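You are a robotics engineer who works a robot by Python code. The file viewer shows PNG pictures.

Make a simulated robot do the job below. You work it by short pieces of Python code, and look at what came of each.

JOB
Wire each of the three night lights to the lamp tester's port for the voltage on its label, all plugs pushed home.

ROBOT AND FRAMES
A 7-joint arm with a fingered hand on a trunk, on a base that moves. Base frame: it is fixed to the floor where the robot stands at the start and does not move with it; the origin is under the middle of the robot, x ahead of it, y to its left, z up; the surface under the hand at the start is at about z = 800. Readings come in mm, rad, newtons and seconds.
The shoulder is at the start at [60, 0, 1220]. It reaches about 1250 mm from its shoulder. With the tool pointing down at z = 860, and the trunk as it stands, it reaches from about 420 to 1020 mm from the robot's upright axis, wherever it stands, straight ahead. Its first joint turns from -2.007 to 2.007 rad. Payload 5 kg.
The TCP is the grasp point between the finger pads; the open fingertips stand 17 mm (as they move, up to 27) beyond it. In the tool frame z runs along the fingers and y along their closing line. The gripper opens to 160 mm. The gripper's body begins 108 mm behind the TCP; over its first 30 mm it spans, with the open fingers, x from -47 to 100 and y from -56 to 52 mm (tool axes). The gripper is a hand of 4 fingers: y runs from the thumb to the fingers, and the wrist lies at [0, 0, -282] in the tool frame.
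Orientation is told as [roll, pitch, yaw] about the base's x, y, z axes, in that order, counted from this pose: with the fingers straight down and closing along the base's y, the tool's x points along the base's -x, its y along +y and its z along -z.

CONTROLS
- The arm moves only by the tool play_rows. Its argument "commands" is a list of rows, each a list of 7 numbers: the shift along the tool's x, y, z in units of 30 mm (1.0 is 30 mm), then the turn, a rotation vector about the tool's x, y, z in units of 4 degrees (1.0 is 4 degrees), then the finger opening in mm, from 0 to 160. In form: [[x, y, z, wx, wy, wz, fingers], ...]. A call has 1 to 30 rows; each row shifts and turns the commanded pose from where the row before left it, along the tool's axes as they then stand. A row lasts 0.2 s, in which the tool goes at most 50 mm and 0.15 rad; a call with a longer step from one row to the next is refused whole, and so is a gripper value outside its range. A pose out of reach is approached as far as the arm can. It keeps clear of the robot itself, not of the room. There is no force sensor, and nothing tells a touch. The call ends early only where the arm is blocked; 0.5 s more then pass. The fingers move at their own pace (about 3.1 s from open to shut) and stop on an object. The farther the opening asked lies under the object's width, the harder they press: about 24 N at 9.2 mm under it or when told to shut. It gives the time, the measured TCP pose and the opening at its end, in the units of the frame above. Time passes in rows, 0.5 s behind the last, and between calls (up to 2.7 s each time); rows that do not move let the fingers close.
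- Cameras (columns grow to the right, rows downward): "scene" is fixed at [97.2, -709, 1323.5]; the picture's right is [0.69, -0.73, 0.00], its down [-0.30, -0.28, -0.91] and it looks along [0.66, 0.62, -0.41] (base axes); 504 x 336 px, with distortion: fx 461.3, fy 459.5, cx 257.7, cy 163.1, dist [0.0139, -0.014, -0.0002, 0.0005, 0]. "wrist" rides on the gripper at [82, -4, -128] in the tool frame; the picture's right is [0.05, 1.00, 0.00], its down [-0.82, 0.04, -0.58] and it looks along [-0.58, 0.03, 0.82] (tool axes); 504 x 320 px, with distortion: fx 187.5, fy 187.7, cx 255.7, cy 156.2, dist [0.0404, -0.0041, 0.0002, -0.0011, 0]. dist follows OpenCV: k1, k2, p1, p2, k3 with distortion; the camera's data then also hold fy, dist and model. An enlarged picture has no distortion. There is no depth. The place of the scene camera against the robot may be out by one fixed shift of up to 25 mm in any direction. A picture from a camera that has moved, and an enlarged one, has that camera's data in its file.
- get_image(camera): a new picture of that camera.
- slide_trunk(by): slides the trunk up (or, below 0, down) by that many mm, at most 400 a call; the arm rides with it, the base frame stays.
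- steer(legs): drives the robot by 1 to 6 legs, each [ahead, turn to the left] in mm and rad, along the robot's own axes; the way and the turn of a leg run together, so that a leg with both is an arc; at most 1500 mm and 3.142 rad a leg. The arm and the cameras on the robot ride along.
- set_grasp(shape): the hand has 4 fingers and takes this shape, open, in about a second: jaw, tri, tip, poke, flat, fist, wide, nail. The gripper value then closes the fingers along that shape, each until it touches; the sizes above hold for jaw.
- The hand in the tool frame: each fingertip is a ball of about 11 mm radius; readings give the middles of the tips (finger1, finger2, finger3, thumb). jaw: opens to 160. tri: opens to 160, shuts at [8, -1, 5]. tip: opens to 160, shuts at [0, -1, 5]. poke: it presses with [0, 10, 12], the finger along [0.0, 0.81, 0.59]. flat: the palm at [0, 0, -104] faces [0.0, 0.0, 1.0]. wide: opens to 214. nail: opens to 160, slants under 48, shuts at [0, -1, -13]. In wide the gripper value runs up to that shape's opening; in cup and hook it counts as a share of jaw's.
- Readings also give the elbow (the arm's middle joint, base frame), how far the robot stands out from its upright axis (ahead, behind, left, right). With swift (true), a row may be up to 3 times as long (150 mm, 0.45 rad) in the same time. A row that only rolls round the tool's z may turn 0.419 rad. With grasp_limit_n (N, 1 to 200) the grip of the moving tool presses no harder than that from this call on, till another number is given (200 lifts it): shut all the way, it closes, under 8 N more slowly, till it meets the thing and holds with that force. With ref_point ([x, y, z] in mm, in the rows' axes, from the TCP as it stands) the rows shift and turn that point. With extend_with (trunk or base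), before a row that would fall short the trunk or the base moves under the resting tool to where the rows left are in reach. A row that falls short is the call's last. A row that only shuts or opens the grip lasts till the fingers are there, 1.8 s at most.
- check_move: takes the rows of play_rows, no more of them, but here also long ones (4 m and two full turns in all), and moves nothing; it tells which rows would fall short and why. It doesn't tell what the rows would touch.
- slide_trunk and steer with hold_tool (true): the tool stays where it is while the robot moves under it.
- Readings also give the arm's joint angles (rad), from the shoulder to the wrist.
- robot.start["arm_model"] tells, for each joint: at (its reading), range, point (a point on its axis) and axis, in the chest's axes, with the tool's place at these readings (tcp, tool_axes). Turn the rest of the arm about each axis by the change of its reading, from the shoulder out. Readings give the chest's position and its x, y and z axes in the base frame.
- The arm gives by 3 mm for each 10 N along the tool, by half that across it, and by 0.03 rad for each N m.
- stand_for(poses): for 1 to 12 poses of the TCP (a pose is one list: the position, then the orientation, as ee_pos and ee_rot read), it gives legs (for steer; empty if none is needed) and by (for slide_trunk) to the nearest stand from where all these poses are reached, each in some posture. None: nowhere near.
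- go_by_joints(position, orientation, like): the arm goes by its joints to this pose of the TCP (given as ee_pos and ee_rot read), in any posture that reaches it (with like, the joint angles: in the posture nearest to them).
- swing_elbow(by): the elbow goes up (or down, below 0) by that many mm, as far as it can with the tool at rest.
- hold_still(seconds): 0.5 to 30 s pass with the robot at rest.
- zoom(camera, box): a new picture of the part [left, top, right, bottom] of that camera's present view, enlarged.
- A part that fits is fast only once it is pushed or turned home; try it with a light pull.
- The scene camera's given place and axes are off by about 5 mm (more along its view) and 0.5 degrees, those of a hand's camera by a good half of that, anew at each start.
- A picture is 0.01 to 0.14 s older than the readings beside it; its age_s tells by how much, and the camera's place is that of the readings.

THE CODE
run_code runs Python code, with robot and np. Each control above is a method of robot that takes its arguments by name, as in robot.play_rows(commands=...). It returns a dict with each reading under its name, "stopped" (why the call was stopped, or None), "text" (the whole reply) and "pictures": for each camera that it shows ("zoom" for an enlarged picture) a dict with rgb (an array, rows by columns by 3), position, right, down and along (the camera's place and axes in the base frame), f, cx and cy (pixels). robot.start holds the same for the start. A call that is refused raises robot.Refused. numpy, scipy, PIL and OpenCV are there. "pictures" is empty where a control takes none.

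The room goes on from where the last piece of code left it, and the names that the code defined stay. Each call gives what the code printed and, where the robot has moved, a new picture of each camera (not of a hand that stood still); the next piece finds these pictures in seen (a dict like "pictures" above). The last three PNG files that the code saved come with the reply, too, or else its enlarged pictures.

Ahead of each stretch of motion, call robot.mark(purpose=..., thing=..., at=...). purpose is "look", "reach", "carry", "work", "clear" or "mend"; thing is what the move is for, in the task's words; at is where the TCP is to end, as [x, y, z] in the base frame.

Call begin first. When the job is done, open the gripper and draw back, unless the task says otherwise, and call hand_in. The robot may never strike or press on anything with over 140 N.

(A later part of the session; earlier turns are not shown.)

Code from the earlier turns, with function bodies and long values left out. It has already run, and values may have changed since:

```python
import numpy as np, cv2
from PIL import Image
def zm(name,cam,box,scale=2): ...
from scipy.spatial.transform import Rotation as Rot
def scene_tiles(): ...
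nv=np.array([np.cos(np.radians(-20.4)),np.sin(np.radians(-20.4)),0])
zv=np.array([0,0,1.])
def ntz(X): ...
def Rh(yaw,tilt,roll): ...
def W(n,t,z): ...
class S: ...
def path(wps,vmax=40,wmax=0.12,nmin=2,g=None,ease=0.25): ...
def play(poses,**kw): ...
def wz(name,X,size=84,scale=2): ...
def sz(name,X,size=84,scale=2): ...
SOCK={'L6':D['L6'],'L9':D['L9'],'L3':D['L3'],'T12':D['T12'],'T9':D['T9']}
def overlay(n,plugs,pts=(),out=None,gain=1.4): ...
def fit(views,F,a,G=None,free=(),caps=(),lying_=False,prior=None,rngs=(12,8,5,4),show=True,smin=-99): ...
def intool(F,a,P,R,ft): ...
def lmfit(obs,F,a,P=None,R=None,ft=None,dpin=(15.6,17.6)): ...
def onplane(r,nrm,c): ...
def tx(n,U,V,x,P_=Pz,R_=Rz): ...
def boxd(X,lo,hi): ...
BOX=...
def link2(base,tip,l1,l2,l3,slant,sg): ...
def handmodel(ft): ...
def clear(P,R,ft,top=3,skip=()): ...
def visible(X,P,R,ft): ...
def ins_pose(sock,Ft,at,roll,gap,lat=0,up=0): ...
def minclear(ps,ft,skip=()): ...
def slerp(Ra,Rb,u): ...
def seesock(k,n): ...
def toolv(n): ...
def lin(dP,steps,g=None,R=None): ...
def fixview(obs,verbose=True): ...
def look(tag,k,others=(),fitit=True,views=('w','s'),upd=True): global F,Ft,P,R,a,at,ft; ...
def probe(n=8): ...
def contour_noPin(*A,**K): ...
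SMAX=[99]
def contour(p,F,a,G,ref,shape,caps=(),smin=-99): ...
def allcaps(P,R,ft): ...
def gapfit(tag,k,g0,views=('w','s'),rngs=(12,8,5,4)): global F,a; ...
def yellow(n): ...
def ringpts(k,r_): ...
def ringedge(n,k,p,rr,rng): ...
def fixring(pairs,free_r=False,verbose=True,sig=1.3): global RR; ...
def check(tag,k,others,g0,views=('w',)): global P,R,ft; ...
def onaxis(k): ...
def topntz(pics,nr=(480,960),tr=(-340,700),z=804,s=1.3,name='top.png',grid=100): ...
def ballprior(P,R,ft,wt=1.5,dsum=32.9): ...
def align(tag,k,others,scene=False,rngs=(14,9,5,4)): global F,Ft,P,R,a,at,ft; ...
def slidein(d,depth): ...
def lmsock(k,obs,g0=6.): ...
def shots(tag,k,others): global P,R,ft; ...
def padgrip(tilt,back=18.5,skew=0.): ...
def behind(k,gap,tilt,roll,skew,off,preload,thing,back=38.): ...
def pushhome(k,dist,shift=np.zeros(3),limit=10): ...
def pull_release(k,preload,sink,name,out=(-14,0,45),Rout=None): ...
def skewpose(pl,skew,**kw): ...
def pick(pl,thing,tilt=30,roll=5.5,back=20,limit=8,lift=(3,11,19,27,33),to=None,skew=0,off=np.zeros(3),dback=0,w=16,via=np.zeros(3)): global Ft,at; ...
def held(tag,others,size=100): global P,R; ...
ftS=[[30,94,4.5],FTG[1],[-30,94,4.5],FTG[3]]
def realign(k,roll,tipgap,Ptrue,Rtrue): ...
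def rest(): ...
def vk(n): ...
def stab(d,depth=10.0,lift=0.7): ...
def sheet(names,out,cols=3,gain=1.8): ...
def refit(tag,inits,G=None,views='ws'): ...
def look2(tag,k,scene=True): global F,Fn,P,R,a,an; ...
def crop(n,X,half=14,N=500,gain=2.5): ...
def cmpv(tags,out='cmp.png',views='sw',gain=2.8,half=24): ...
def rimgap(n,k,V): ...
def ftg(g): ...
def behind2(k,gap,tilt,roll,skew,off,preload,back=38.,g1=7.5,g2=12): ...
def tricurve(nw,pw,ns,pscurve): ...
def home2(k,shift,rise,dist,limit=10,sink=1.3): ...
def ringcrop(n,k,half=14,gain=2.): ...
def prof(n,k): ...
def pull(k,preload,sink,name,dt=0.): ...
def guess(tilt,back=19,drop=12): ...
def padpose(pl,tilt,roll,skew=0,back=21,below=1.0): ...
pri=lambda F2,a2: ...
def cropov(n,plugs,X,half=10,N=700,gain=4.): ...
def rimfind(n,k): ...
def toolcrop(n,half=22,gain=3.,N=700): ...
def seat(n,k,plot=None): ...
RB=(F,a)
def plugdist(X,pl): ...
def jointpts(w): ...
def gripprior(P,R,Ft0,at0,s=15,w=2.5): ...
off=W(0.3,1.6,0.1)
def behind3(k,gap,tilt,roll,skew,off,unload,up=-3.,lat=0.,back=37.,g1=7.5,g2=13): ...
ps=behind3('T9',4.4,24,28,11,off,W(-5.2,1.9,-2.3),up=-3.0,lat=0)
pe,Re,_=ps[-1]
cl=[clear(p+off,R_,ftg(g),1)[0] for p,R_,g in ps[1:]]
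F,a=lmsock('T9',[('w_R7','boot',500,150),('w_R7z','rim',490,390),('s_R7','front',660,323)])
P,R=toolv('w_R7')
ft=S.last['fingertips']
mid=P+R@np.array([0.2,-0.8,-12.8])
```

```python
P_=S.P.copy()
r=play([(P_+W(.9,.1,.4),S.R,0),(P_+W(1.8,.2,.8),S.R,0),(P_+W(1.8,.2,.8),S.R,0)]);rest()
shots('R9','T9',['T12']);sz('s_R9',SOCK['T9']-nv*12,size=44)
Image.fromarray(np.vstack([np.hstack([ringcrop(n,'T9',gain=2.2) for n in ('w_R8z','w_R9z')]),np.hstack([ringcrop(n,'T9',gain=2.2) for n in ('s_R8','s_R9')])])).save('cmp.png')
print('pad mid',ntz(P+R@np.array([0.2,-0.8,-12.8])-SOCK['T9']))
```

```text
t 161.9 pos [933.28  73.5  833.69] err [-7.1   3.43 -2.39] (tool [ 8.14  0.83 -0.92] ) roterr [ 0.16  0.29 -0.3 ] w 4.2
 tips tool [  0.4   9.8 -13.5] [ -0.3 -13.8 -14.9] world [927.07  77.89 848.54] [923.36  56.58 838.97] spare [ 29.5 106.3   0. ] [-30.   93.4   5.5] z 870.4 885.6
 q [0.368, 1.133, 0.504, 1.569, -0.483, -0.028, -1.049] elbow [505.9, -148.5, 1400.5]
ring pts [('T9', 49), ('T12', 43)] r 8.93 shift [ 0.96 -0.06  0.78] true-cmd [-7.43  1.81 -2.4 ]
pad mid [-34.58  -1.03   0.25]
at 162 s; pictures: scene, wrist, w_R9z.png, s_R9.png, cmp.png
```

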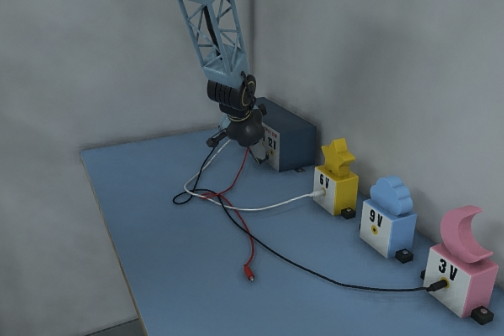

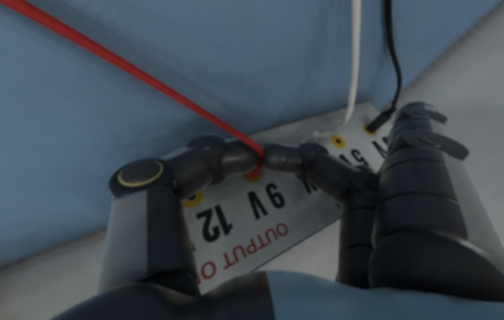

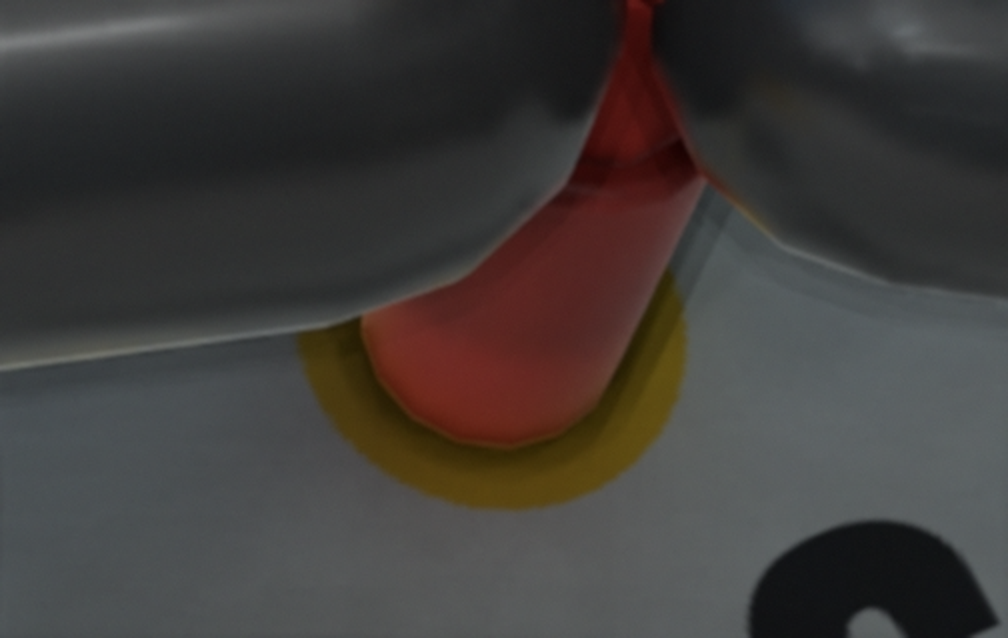

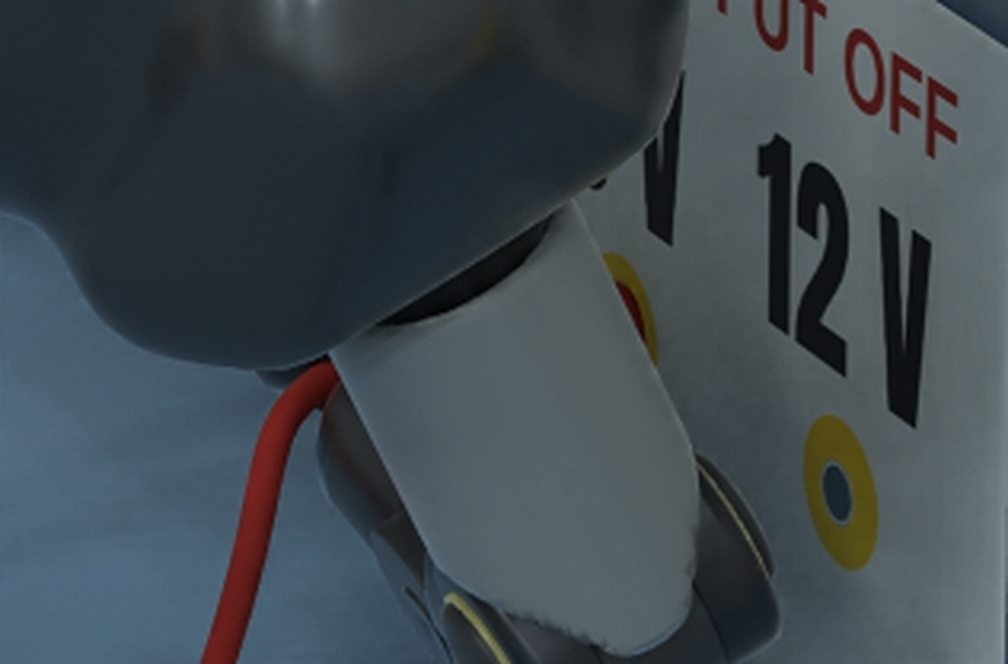

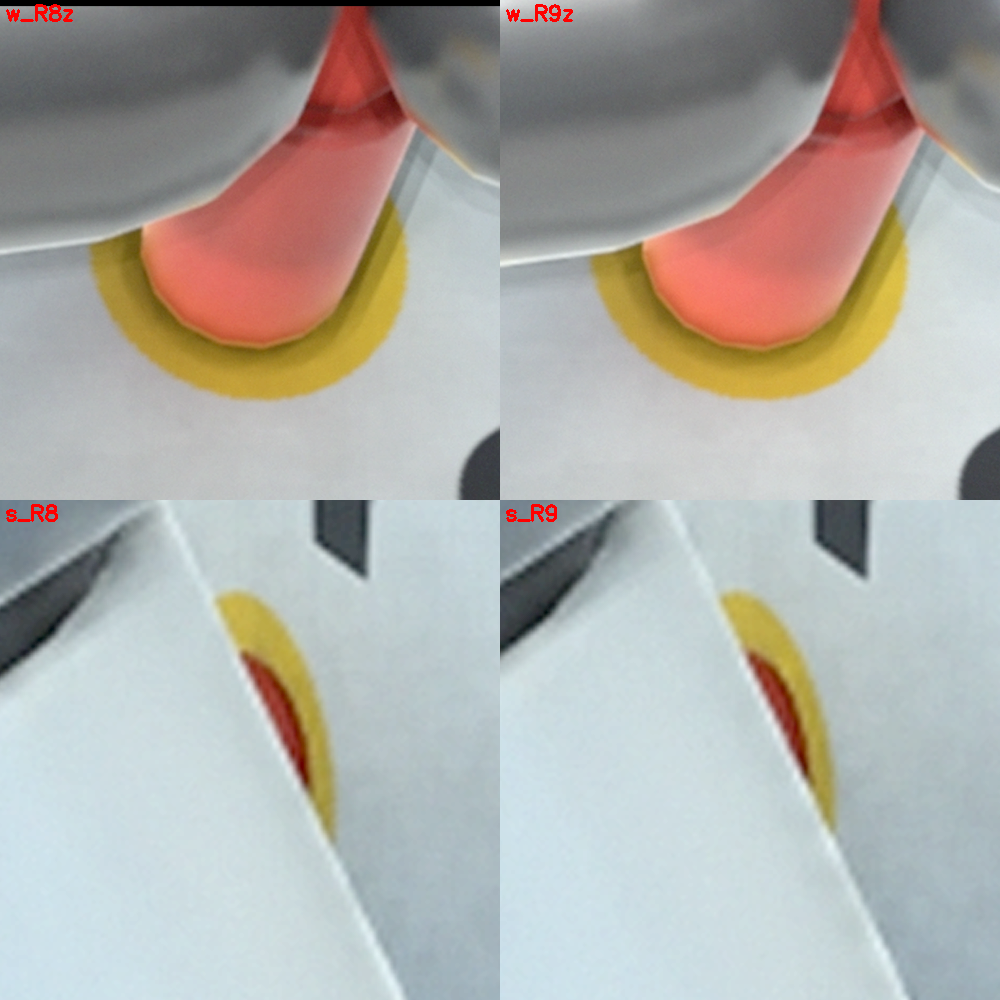

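```python
BOX['plugT9']=([843,383,837],[880,395.5,849])
r=pull('T9',7.4,2.5,'red plug in the tester 9 V port',dt=0.3);rest()
shots('R10','T9',[]);sz('s_RB2',RB[0]-RB[1]*14,size=50)
F,a,_=fit(['s_RB2'],RB[0],RB[1],lying_=True,show=False);print('B moved',ntz(F-RB[0]));RB=(F,a)
Pa=S.P.copy();Ra=S.R.copy();u=-Ra[:,2]+nv*(Ra[:,2]@nv);u/=np.linalg.norm(u)
sk=(('thumb','plugT9'),('finger','plugT9'))
ps=[(Pa+nv*1.5,Ra,15),(Pa+nv*2.5,Ra,15),(Pa+nv*3+u*5,Ra,15),(Pa+nv*2.5+u*15,Ra,15),(Pa-nv*1+u*27,Ra,15)]
Pd,Rd=skewpose(RB,0,tilt=28,roll=6,back=20.5,press=2.5);off=W(2.2,-0.3,0.6)
S.P=ps[-1][0]
go=path([(W(790,300,895),Rh(-30,24,18)),(W(675,70,890),Rh(-98,26,9)),(Pd-off+W(2,12,48),Rd),(Pd-off+zv*24,Rd)],vmax=44,wmax=0.13,g=16,ease=0.2);S.P=Pa
cl=[clear(p+W(0,1.5,0),R_,ftg(g),1,sk)[0] for p,R_,g in ps+go];print(cl)
if min(cl)[0]>3:
    robot.mark(purpose='clear',thing='red plug in the tester 9 V port',at=[float(v) for v in ps[-1][0]]);play(ps)
    robot.mark(purpose='reach',thing='last red plug',at=[float(v) for v in Pd]);r=play(go);rest()
    wz('w_Q1',RB[0]-RB[1]*14,size=84);sz('s_Q1',RB[0]-RB[1]*14+zv*10,size=70);sz('s_hT9',SOCK['T9']-nv*12,size=44)
    topntz(scene_tiles());overlay('w_Q1',[RB],gain=1.6);Image.open('s_hT9.png').save('z.png')
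```

```text
t 163.5 pos [931.51  75.5  832.37] err [ 0.21  1.73 -1.21] (tool [0.98 0.98 1.61] ) roterr [0.18 0.09 0.03] w 4.3
 tips tool [ -0.2  10.5 -12.2] [  0.  -14.6 -14. ] world [926.52  80.66 846.78] [921.79  58.22 836.41] spare [ 30.2 109.6  -3.1] [-29.8 101.9   1.1] z 872.7 891.7
 q [0.367, 1.129, 0.501, 1.578, -0.485, -0.038, -1.049] elbow [504.8, -149.5, 1401.5]
ring pts [('T9', 53)] r 8.93 shift [0.85 1.36 2.07] true-cmd [ 1.85  2.85 -0.46]
fit med res 0.06 F [ 571.27 -275.85  807.01] yaw -118.2 pitch 0.0 {}
B moved [ 0.66  0.56 -0.01]
[(11.7, 'finger', 'plugT6'), (11.4, 'finger', 'plugT6'), (13.9, 'thumb', 'tester'), (14.4, 'thumb', 'tester'), (17.9, 'thumb', 'tester'), (21.1, 'thumb', 'tester'), (30.7, 'thumb', 'tester'), (46.2, 'thumb', 'tester'), (55.7, 'front', 'tester'), (59.3, 'front', 'tester'), (58.3, 'front', 'tester'), (57.0, 'front', 'tester'), (55.7, 'front', 'tester'), (56.6, 'front', 'tester'), (70.7, 'front', 'tester'), (82.2, 'rear', 'tester'), (75.9, 'front', 'L6fig'), (74.6, 'front', 'L6fig'), (81.7, 'rear', 'L6'), (70.7, 'rear', 'plugL6'), (72.6, 'thumb', 'table'), (57.6, 'thumb', 'table'), (40.7, 'thumb', 'table'), (26.0, 'thumb', 'table'), (21.0, 'thumb', 'table')]
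t 165.0 pos [927.26  61.78 854.62] err [ 1.94  1.22 -1.76] (tool [-0.4   0.53  2.81] ) roterr [-0.03  0.04  0.03] w 15.3
 tips tool [  0.2  17.7 -10.5] [  0.4 -20.3 -14.3] world [923.88  73.99 870.84] [916.23  39.58 856.14] spare [ 30.1 121.  -10.7] [-30.4 124.7 -14.7] z 905.8 936.7
 q [0.405, 1.096, 0.529, 1.607, -0.496, -0.019, -1.052] elbow [491.9, -160.7, 1418.4]
t 169.2 pos [ 579.45 -261.21  825.08] err [ 2.67  1.06 -0.16] (tool [ 2.07  1.87 -0.7 ] ) roterr [-0.09  0.07  0.07] w 15.3
 tips tool [  0.2  17.7 -10.5] [  0.4 -20.3 -14.3] world [ 596.61 -264.17  836.04] [ 563.49 -245.16  835.32] spare [ 30.1 121.  -10.7] [-30.4 124.7 -14.7] z 833.0 865.2
 q [-0.379, 1.087, -0.754, 2.009, 0.501, 0.342, -0.061] elbow [494.5, 142.2, 1423.5]
at 169 s; pictures: scene, wrist, top.png, w_Q1_o.png, z.png
```

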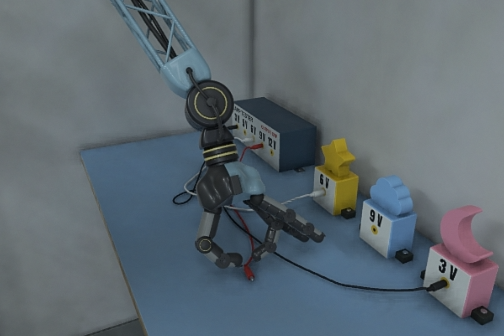

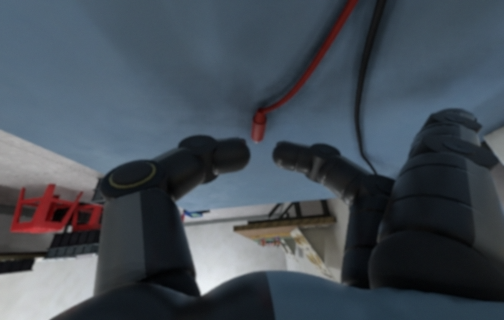

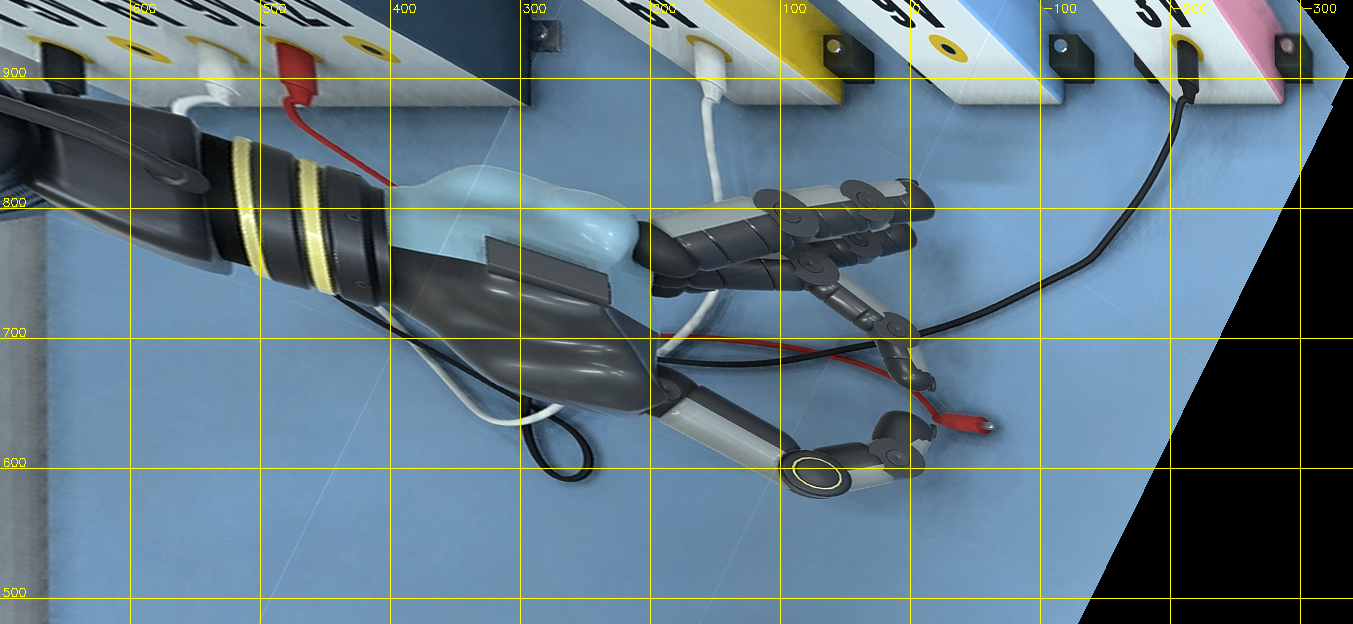

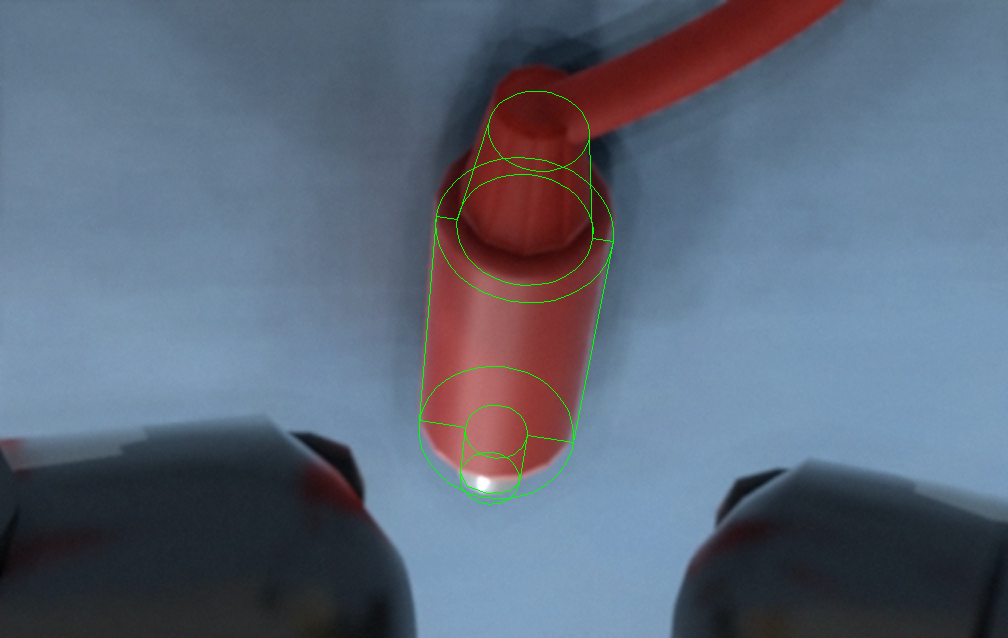

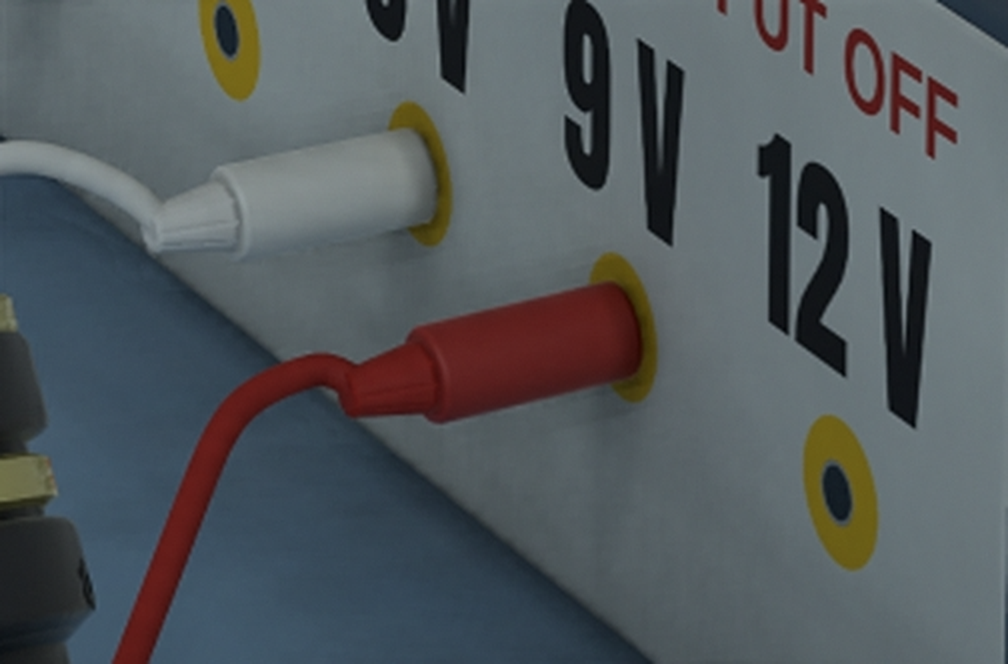

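```python
off=W(2.1,0.6,0.6);Pc=Pd-off
r=play(path([(Pc+zv*13,Rd),(Pc,Rd)],vmax=10,wmax=0.07,g=16)+[(Pc,Rd,16),(Pc,Rd,0),(Pc,Rd,0)],grasp_limit_n=8)
robot.mark(purpose='carry',thing='red plug to the 9 V lamp, drawing its cord free',at=[float(v) for v in SOCK['L9']-nv*40])
ps=[(Pc+zv*h,Rd,0) for h in (3,9,15)];S0=S.P.copy();S.P=ps[-1][0]
ps+=path([(Pc+W(-6,-25,24),Rh(-116,25,6)),(Pc+W(-12,-80,28),Rh(-106,22,6))],vmax=14,wmax=0.06,g=0,ease=0.2);S.P=S0
print([clear(p+off,R_,ftg(-6),1)[0] for p,R_,g in ps])
r=play(ps,grasp_limit_n=16);rest()
held('Q2',[]);topntz(scene_tiles());zm('s_mid4','scene',[150,150,300,250]);Image.open('w_Q2_o.png').save('z.png')
```

```text
t 171.9 pos [ 580.5  -261.72  802.34] err [3.95 1.43 1.1 ] (tool [ 2.35  2.98 -2.1 ] ) roterr [-0.24 -0.72  0.1 ] w 5.0
 tips tool [  0.1  11.8 -11.5] [ -0.2 -16.  -14.6] world [ 592.37 -261.61  813.78] [ 567.98 -247.9   813.37] spare [ 30.  114.9  -7.6] [-29.5 106.3  -0.4] z 808.6 828.9
 q [-0.358, 1.115, -0.721, 1.998, 0.517, 0.302, -0.056] elbow [501.7, 136.3, 1413.7]
[(-14.1, 'rear', 'table'), (-8.1, 'rear', 'table'), (-2.1, 'rear', 'table'), (-0.2, 'rear', 'table'), (4.9, 'rear', 'table'), (8.4, 'rear', 'table'), (10.3, 'rear', 'table'), (11.8, 'rear', 'table'), (12.9, 'rear', 'table'), (13.5, 'rear', 'table'), (13.6, 'rear', 'table')]
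t 174.6 pos [ 540.83 -335.1   827.89] err [ 3.41 -1.15 -1.35] (tool [0.47 3.44 1.65] ) roterr [0.01 0.17 0.28] w 2.5
 tips tool [  0.5  12.1 -11.7] [ -0.2 -15.5 -14.8] world [ 552.69 -333.4   839.72] [ 526.09 -325.38  840.04] spare [ 29.3 100.2   2.8] [-29.9  93.7   4.9] z 824.6 844.1
 q [-0.01, 0.915, -0.527, 2.112, 0.393, 0.077, -0.401] elbow [477.6, -19.8, 1495.5]
at 175 s; pictures: scene, wrist, top.png, s_mid4.png, z.png
```

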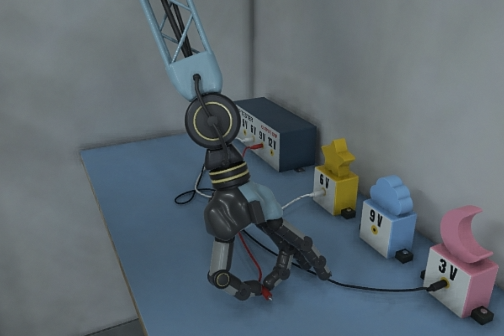

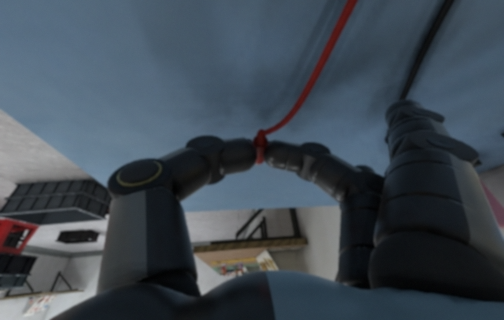

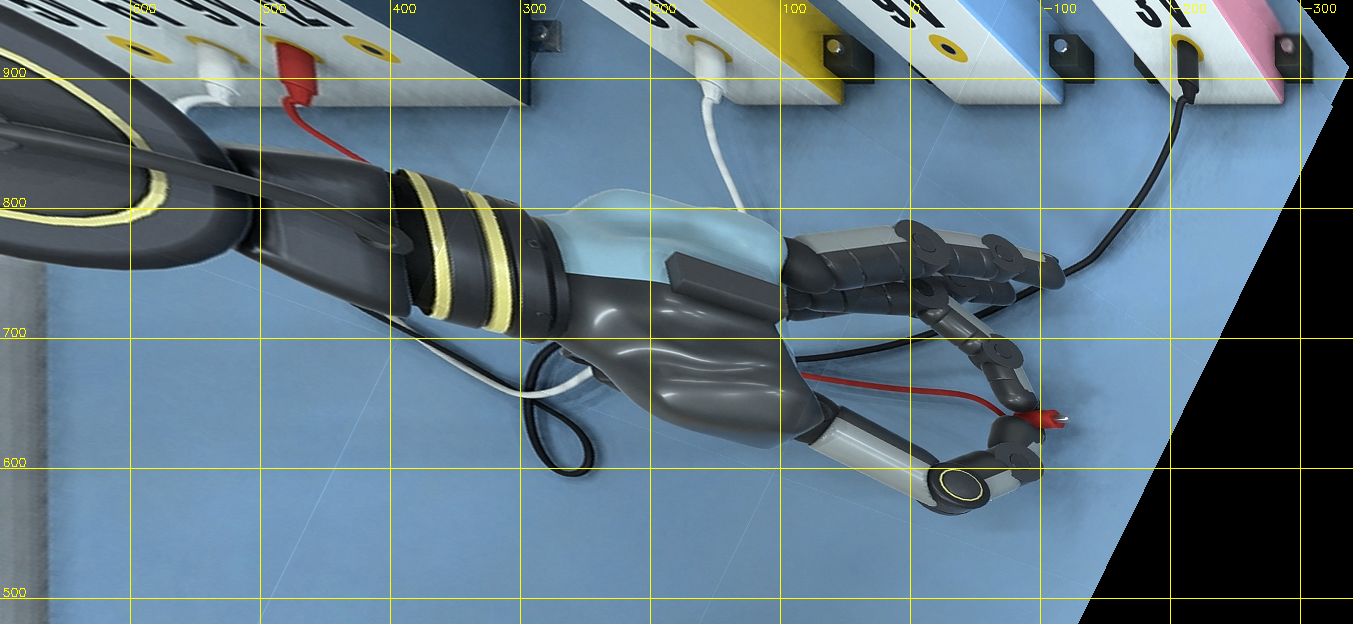

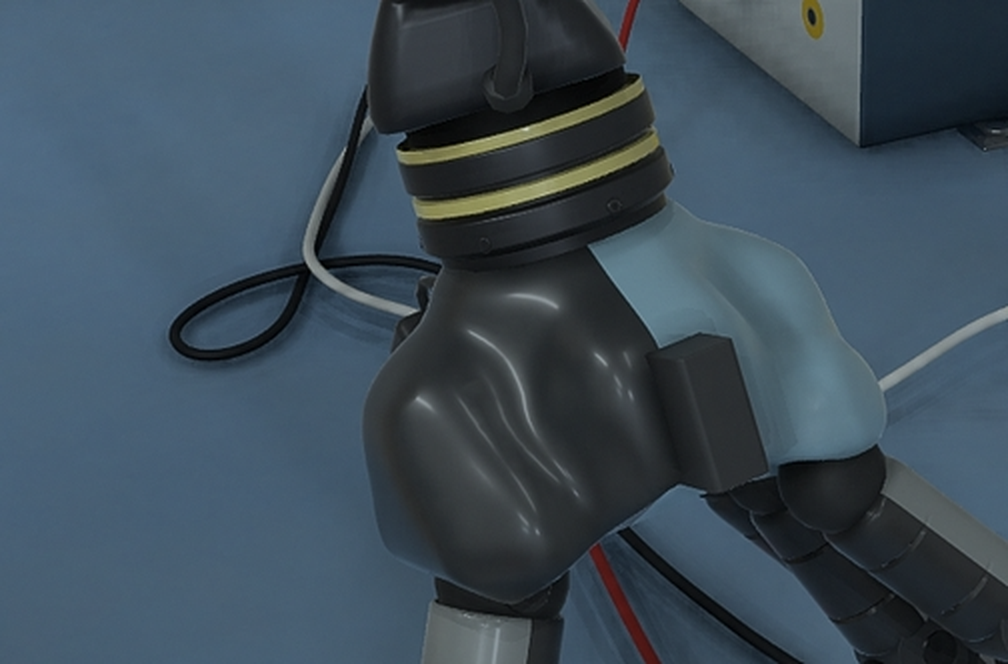

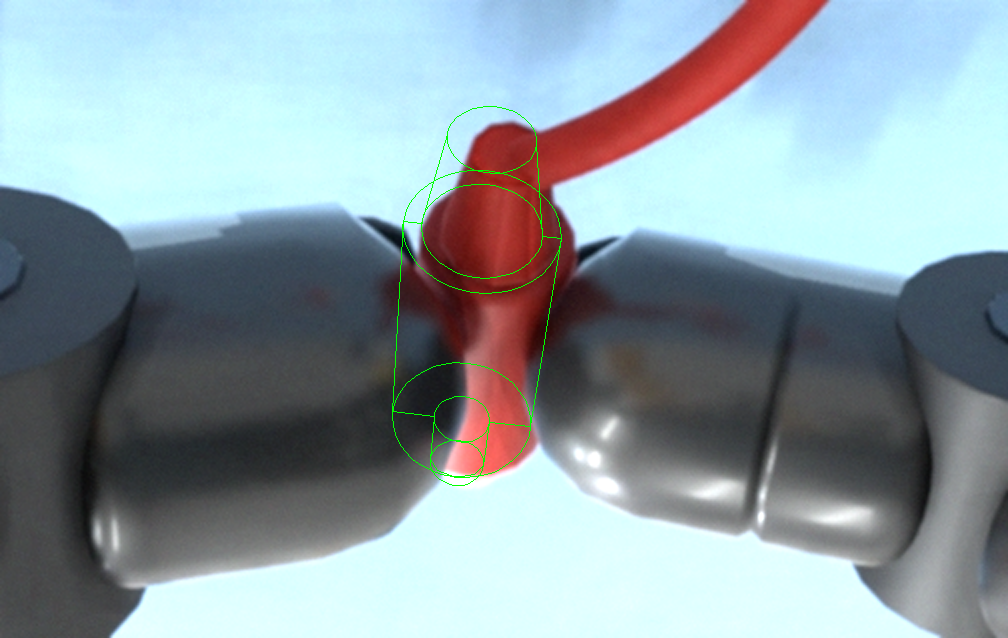

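```python
ftn=S.last['fingertips'];P,R=toolv('w_Q2');SMAX[0]=99
Image.open('s_Q2.png').save('z.png')
th=np.radians(21);a0=np.array([-np.cos(th),0,np.sin(th)]);F0=np.array([-16.6,-1.6,4.4])
F,a,_=fit(['w_Q2','s_Q2'],P+R@F0,R@a0,caps=allcaps(P,R,ftn),rngs=(18,12,8,5,4));Fn,an=intool(F,a,P,R,ftn)
for roll in (2,5,8):
    Pq,Rq=ins_pose(SOCK['L9'],Fn,an,roll,4);print(roll,clear(Pq,Rq,ftg(-8),3),clear(Pq-nv*2,Rq,ftg(7),2))
```

```text
fit med res 0.59 F [ 536.21 -348.55  829.98] yaw -104.5 pitch -2.8 {}
in tool: F [-13.97  -0.59   3.33] a [-0.91  0.02  0.42] tilt 24.9 pinch behind front 19.8 axis at pinch [ 3.99 -0.92 -5.01] d to balls [np.float64(15.0), np.float64(18.0)]
2 [(10.2, 'thumb', 'L9'), (10.8, 'finger', 'L9'), (14.1, 'rear', 'table')] [(0.3, 'front', 'L6'), (11.9, 'front', 'L6fig')]
5 [(10.2, 'thumb', 'L9'), (10.8, 'finger', 'L9'), (19.2, 'rear', 'table')] [(1.7, 'front', 'L6'), (8.5, 'front', 'L6fig')]
8 [(10.2, 'thumb', 'L9'), (10.8, 'finger', 'L9'), (19.0, 'front', 'L9fig')] [(3.3, 'front', 'L6'), (6.1, 'front', 'L6fig')]
at 175 s; pictures: z.png, w_Q2_f.png, s_Q2_f.png
```

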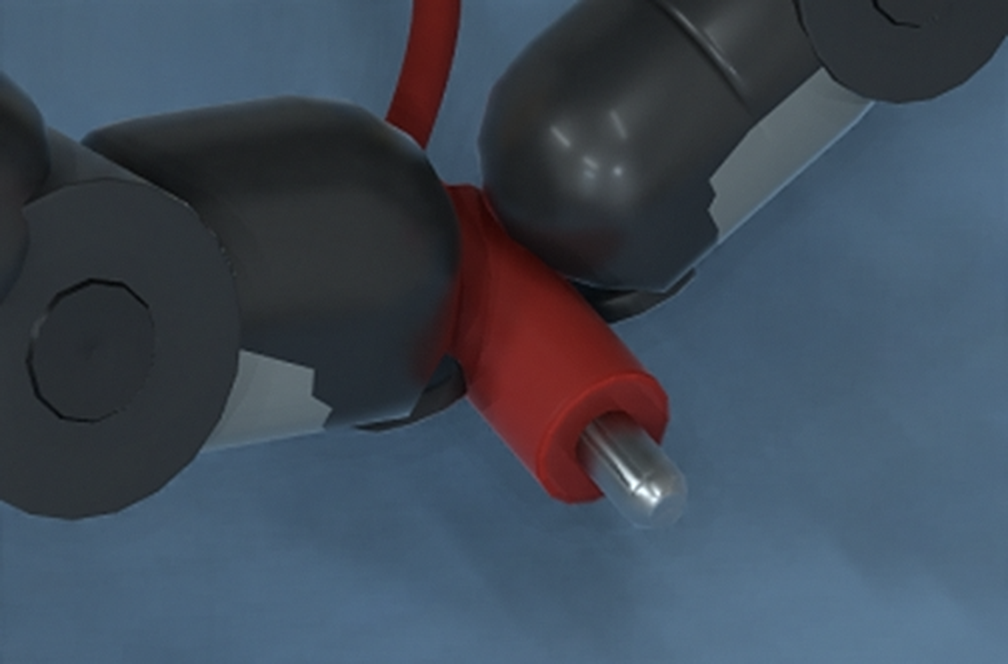

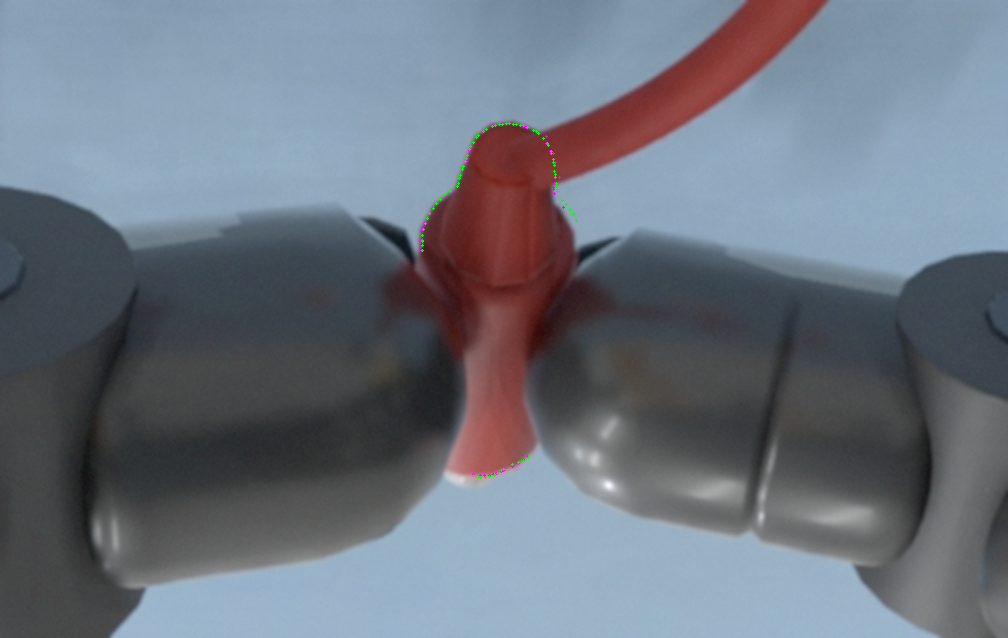

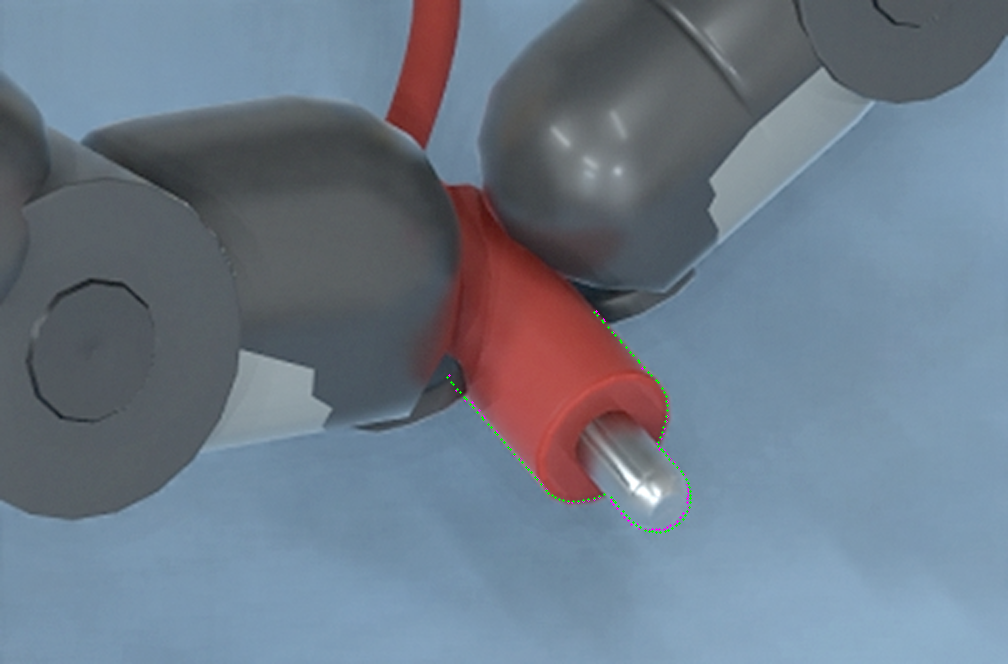

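```python
th=np.radians(22);at=np.array([-np.cos(th),0.005,np.sin(th)]);at/=np.linalg.norm(at);Ft=np.array([-15.3,-1.2,3.9])
Pq,Rq=ins_pose(SOCK['L9'],Ft,at,7,9.4+14);o2=W(1.5,1.2,0.3)
go=path([(W(690,-108,858),Rh(-80,20,6)),(W(775,-92,868),Rh(-42,20,7)),(Pq-o2+W(-16,-2,9),Rq),(Pq-o2,Rq)],vmax=22,wmax=0.11,g=0,ease=0.15)
H=W(695,220,805)
for p,R_,g in go: print(ntz(p).round(0),clear(p+o2,R_,ftg(-6),1)[0],'cord',np.linalg.norm(p+R_@(Ft-at*36)-H).round(0))
print('now',np.linalg.norm(S.P+S.R@(Ft-at*36)-H).round(0))
if min(clear(p+o2,R_,ftg(-6),1)[0][0] for p,R_,g in go)>5:
    robot.mark(purpose='carry',thing='red plug to the 9 V lamp socket',at=[float(v) for v in Pq])
    r=play(go,grasp_limit_n=20);rest()
    held('Q3',['L9','L6','L3']);topntz(scene_tiles());Image.open('w_Q3_o.png').save('z.png')
```

```text
[ 623. -125.  831.] (14.9, 'rear', 'table') cord 334.0
[ 633. -122.  836.] (19.8, 'rear', 'table') cord 331.0
[ 648. -118.  843.] (27.3, 'rear', 'table') cord 326.0
[ 664. -114.  850.] (34.7, 'rear', 'table') cord 322.0
[ 680. -110.  856.] (40.4, 'rear', 'table') cord 318.0
[ 695. -107.  859.] (43.9, 'rear', 'table') cord 316.0
[ 709. -104.  861.] (46.7, 'rear', 'table') cord 315.0
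[ 723. -102.  864.] (49.2, 'rear', 'table') cord 315.0
[ 736. -100.  865.] (46.4, 'front', 'L9') cord 316.0
[749. -98. 867.] (39.6, 'front', 'L9') cord 317.0
[762. -95. 868.] (35.3, 'front', 'L9') cord 318.0
[776. -92. 868.] (34.3, 'front', 'L9') cord 319.0
[787. -88. 866.] (37.9, 'front', 'L9') cord 320.0
[797. -85. 863.] (43.2, 'front', 'L9') cord 320.0
[809. -81. 857.] (40.6, 'front', 'L6') cord 321.0
[826. -77. 849.] (28.4, 'front', 'L6') cord 321.0
[836. -76. 843.] (22.7, 'front', 'L6') cord 323.0
[839. -75. 841.] (21.4, 'front', 'L6') cord 324.0
now 336.0
t 178.7 pos [ 760.45 -360.59  838.87] err [ 0.25  2.55 -1.97] (tool [1.45 2.21 1.85] ) roterr [0.17 0.13 0.07] w 1.3
 tips tool [ -0.6  12.5 -10. ] [ -0.3 -15.5 -14.4] world [ 761.46 -348.97  849.85] [ 749.7  -374.76  850.33] spare [30.7 93.8  6.1] [-29.9  93.7   4.9] z 833.6 857.0
 q [0.801, 0.979, 0.358, 1.693, -0.469, 0.175, -1.381] elbow [376.8, -301.9, 1468.1]
ring pts [('L9', 65), ('L6', 0), ('L3', 37)] r 8.93 shift [-0.61  2.23  0.46] true-cmd [ 1.    1.81 -0.35]
at 179 s; pictures: scene, wrist, s_Q3_o.png, top.png, z.png
```

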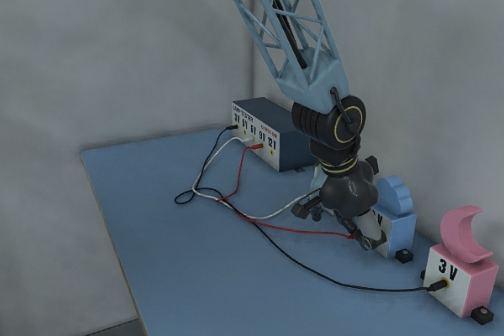

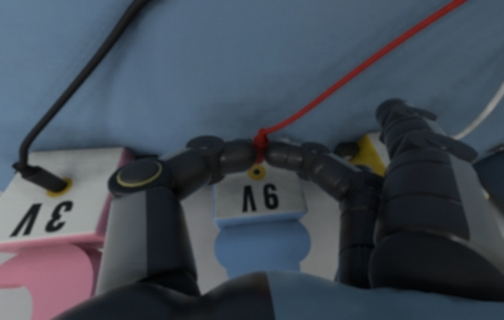

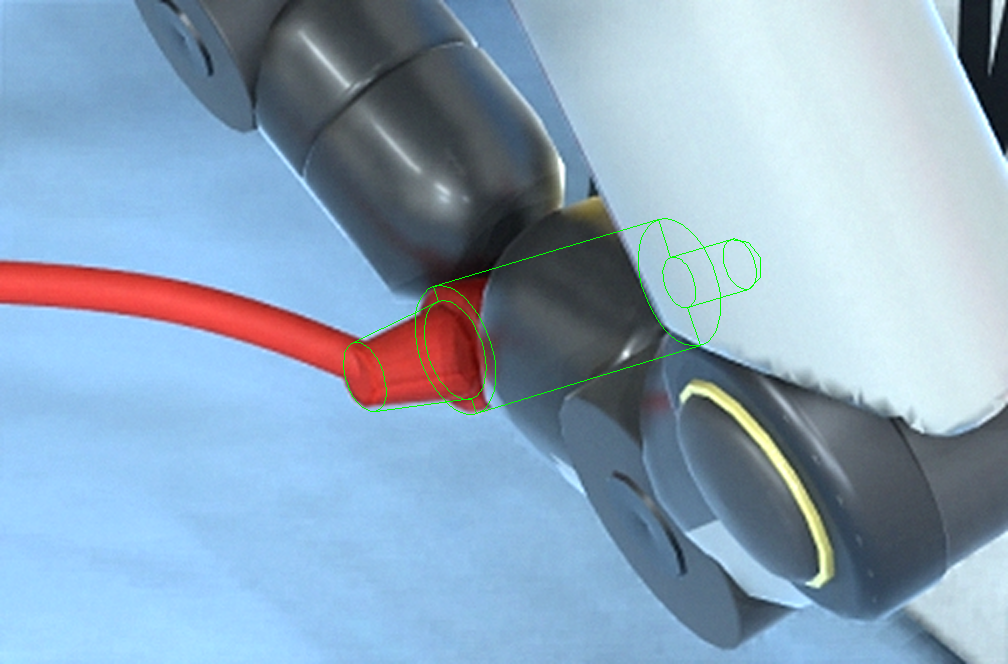

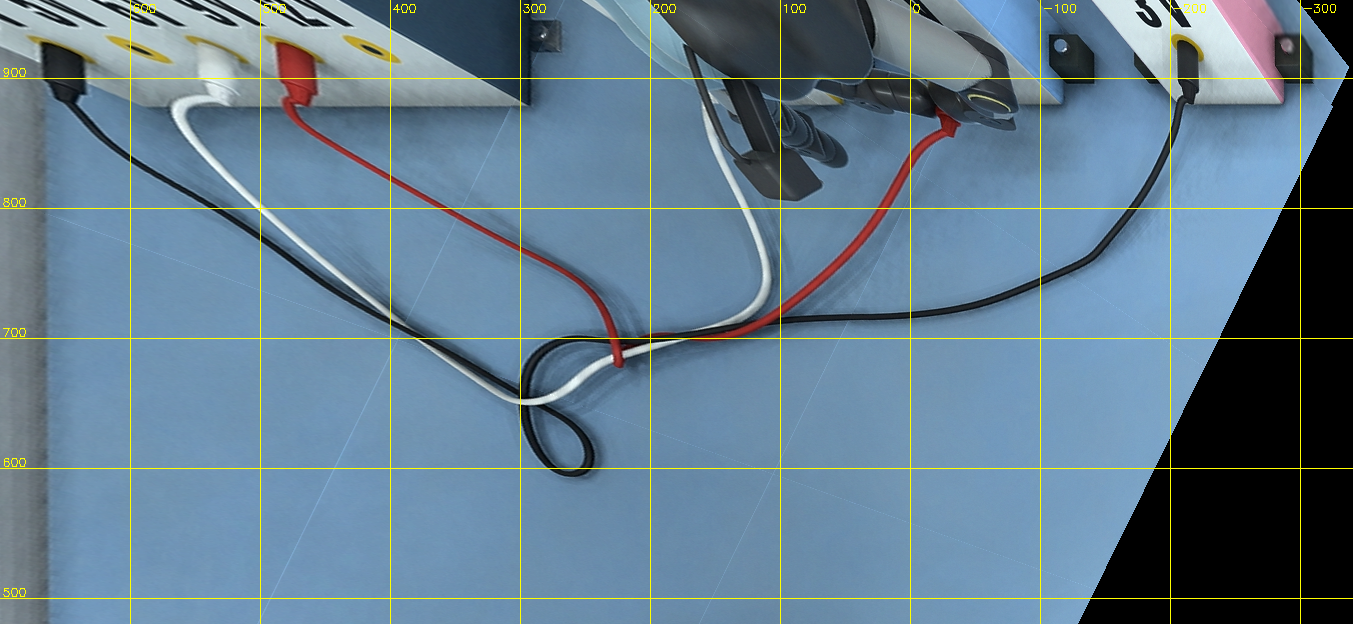

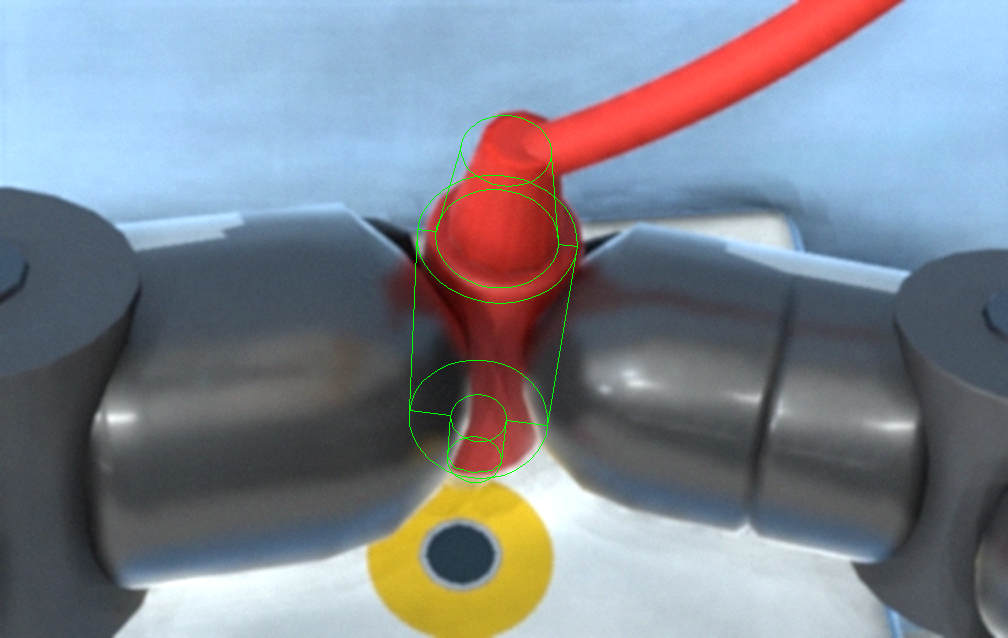

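```python
ftn=S.last['fingertips'];P,R=toolv('w_Q3');SMAX[0]=99
F,a=lmfit([('w_Q3','boot',517,142),('w_Q3','back',504,234),('w_Q3','tip',474,462),('s_Q3','boot',366,373)],P+R@Ft,R@at)
F,a,_=fit(['w_Q3','s_Q3'],F,a,caps=allcaps(P,R,ftn),rngs=(9,6,4));Fn,an=intool(F,a,P,R,ftn);print('tip',ntz(F+a*9.4-SOCK['L9']),ntz(a))
```

```text
lm res [ 0.2  1.   0.3  1.1 -0.1 -0.3 -1.2  2.1]
fit med res 0.77 F [ 776.44 -369.5   842.05] yaw -23.5 pitch 0.9 {}
in tool: F [-15.95  -1.77   4.42] a [-0.94 -0.04  0.35] tilt 20.5 pinch behind front 20.3 axis at pinch [ 3.08 -0.88 -2.71] d to balls [np.float64(15.7), np.float64(19.0)]
tip [-13.71  -0.48  -0.87] [ 1.   -0.05  0.02]
at 179 s; pictures: w_Q3_f.png, s_Q3_f.png
```

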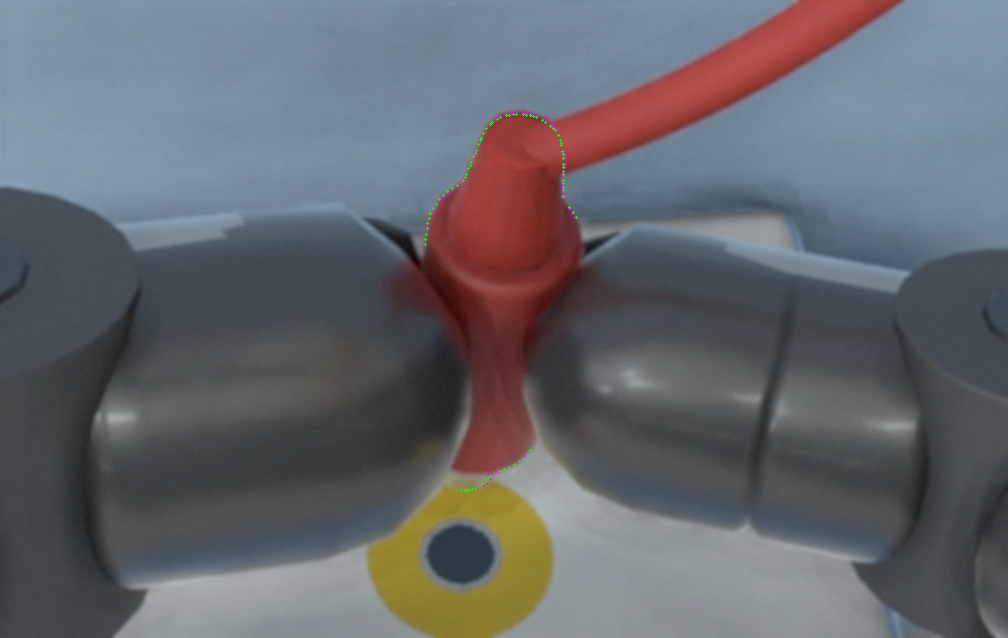

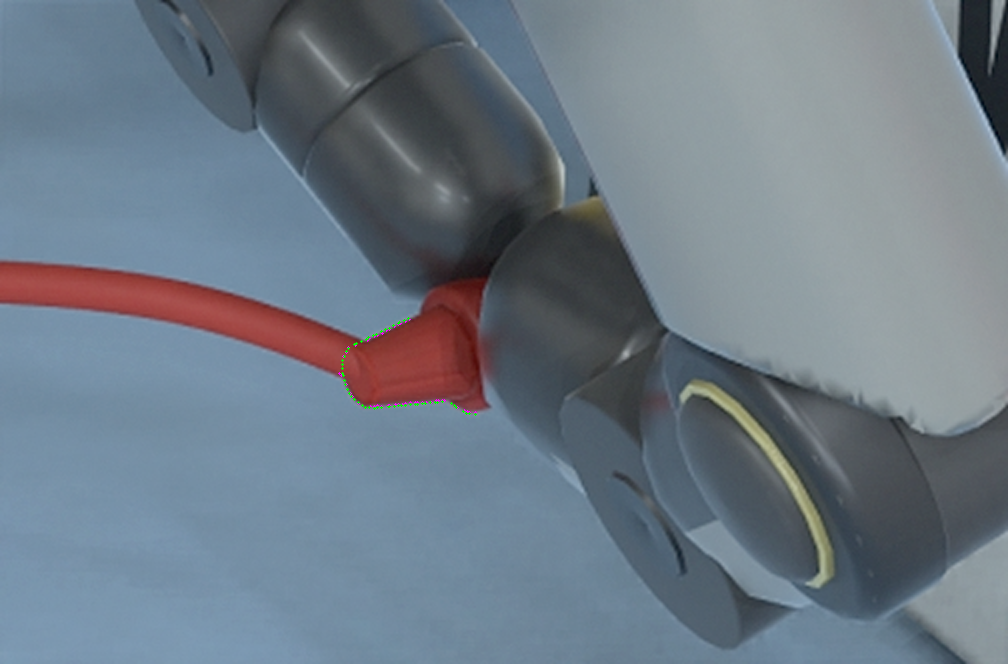

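```python
Ft,at=Fn,an
Pq,Rq=realign('L9',7,5.0,P,R);print(ntz(Pq-S.P),np.degrees(Rot.from_matrix(Rq@S.R.T).magnitude()))
robot.mark(purpose='work',thing='red plug into the 9 V lamp socket',at=[float(v) for v in Pq+nv*12.5])
P_=S.P.copy();R_=S.R.copy();d=Pq-P_;dn=d@nv;c=d-nv*dn
ps=[(P_+nv*dn*u+c*v,slerp(R_,Rq,v),0) for u,v in ((.2,.4),(.6,.85),(1,1))]+[(Pq+nv*n_+zv*z_,Rq,0) for n_,z_ in ((2.6,0),(4.6,0),(6.6,0),(8.8,.1),(10.9,.3),(12.5,.5),(12.5,.5))]
r=play(ps,grasp_limit_n=24);rest()
shots('Q4','L9',['L3']);sz('s_Q4',P,size=50)
overlay('s_Q4',[(P+R@Ft,R@at)],gain=1.8)
Image.fromarray(np.hstack([toolcrop('w_Q3',N=600,gain=1.8,half=26),toolcrop('w_Q4',N=600,gain=1.8,half=26)])).save('cmp.png');Image.open('w_Q4z.png').save('z.png')
```

```text
[ 8.59 -0.92  1.27] 3.2226499923321454
t 180.9 pos [ 779.2  -369.44  840.86] err [-0.45  1.9  -1.75] (tool [1.62 1.47 1.44] ) roterr [-0.07  0.28  0.06] w 1.4
 tips tool [ -0.6  12.5 -10. ] [ -0.3 -15.5 -14.4] world [ 779.81 -357.72  851.76] [ 769.45 -384.09  852.6 ] spare [30.7 93.8  6.1] [-29.9  93.7   4.9] z 834.9 857.3
 q [0.812, 1.011, 0.391, 1.618, -0.447, 0.257, -1.471] elbow [378.1, -311.8, 1451.7]
ring pts [('L9', 26), ('L3', 66)] r 8.93 shift [ 0.08  0.48 -0.13] true-cmd [-0.94  1.66 -1.29]
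at 181 s; pictures: scene, wrist, s_Q4_o.png, cmp.png, z.png
```

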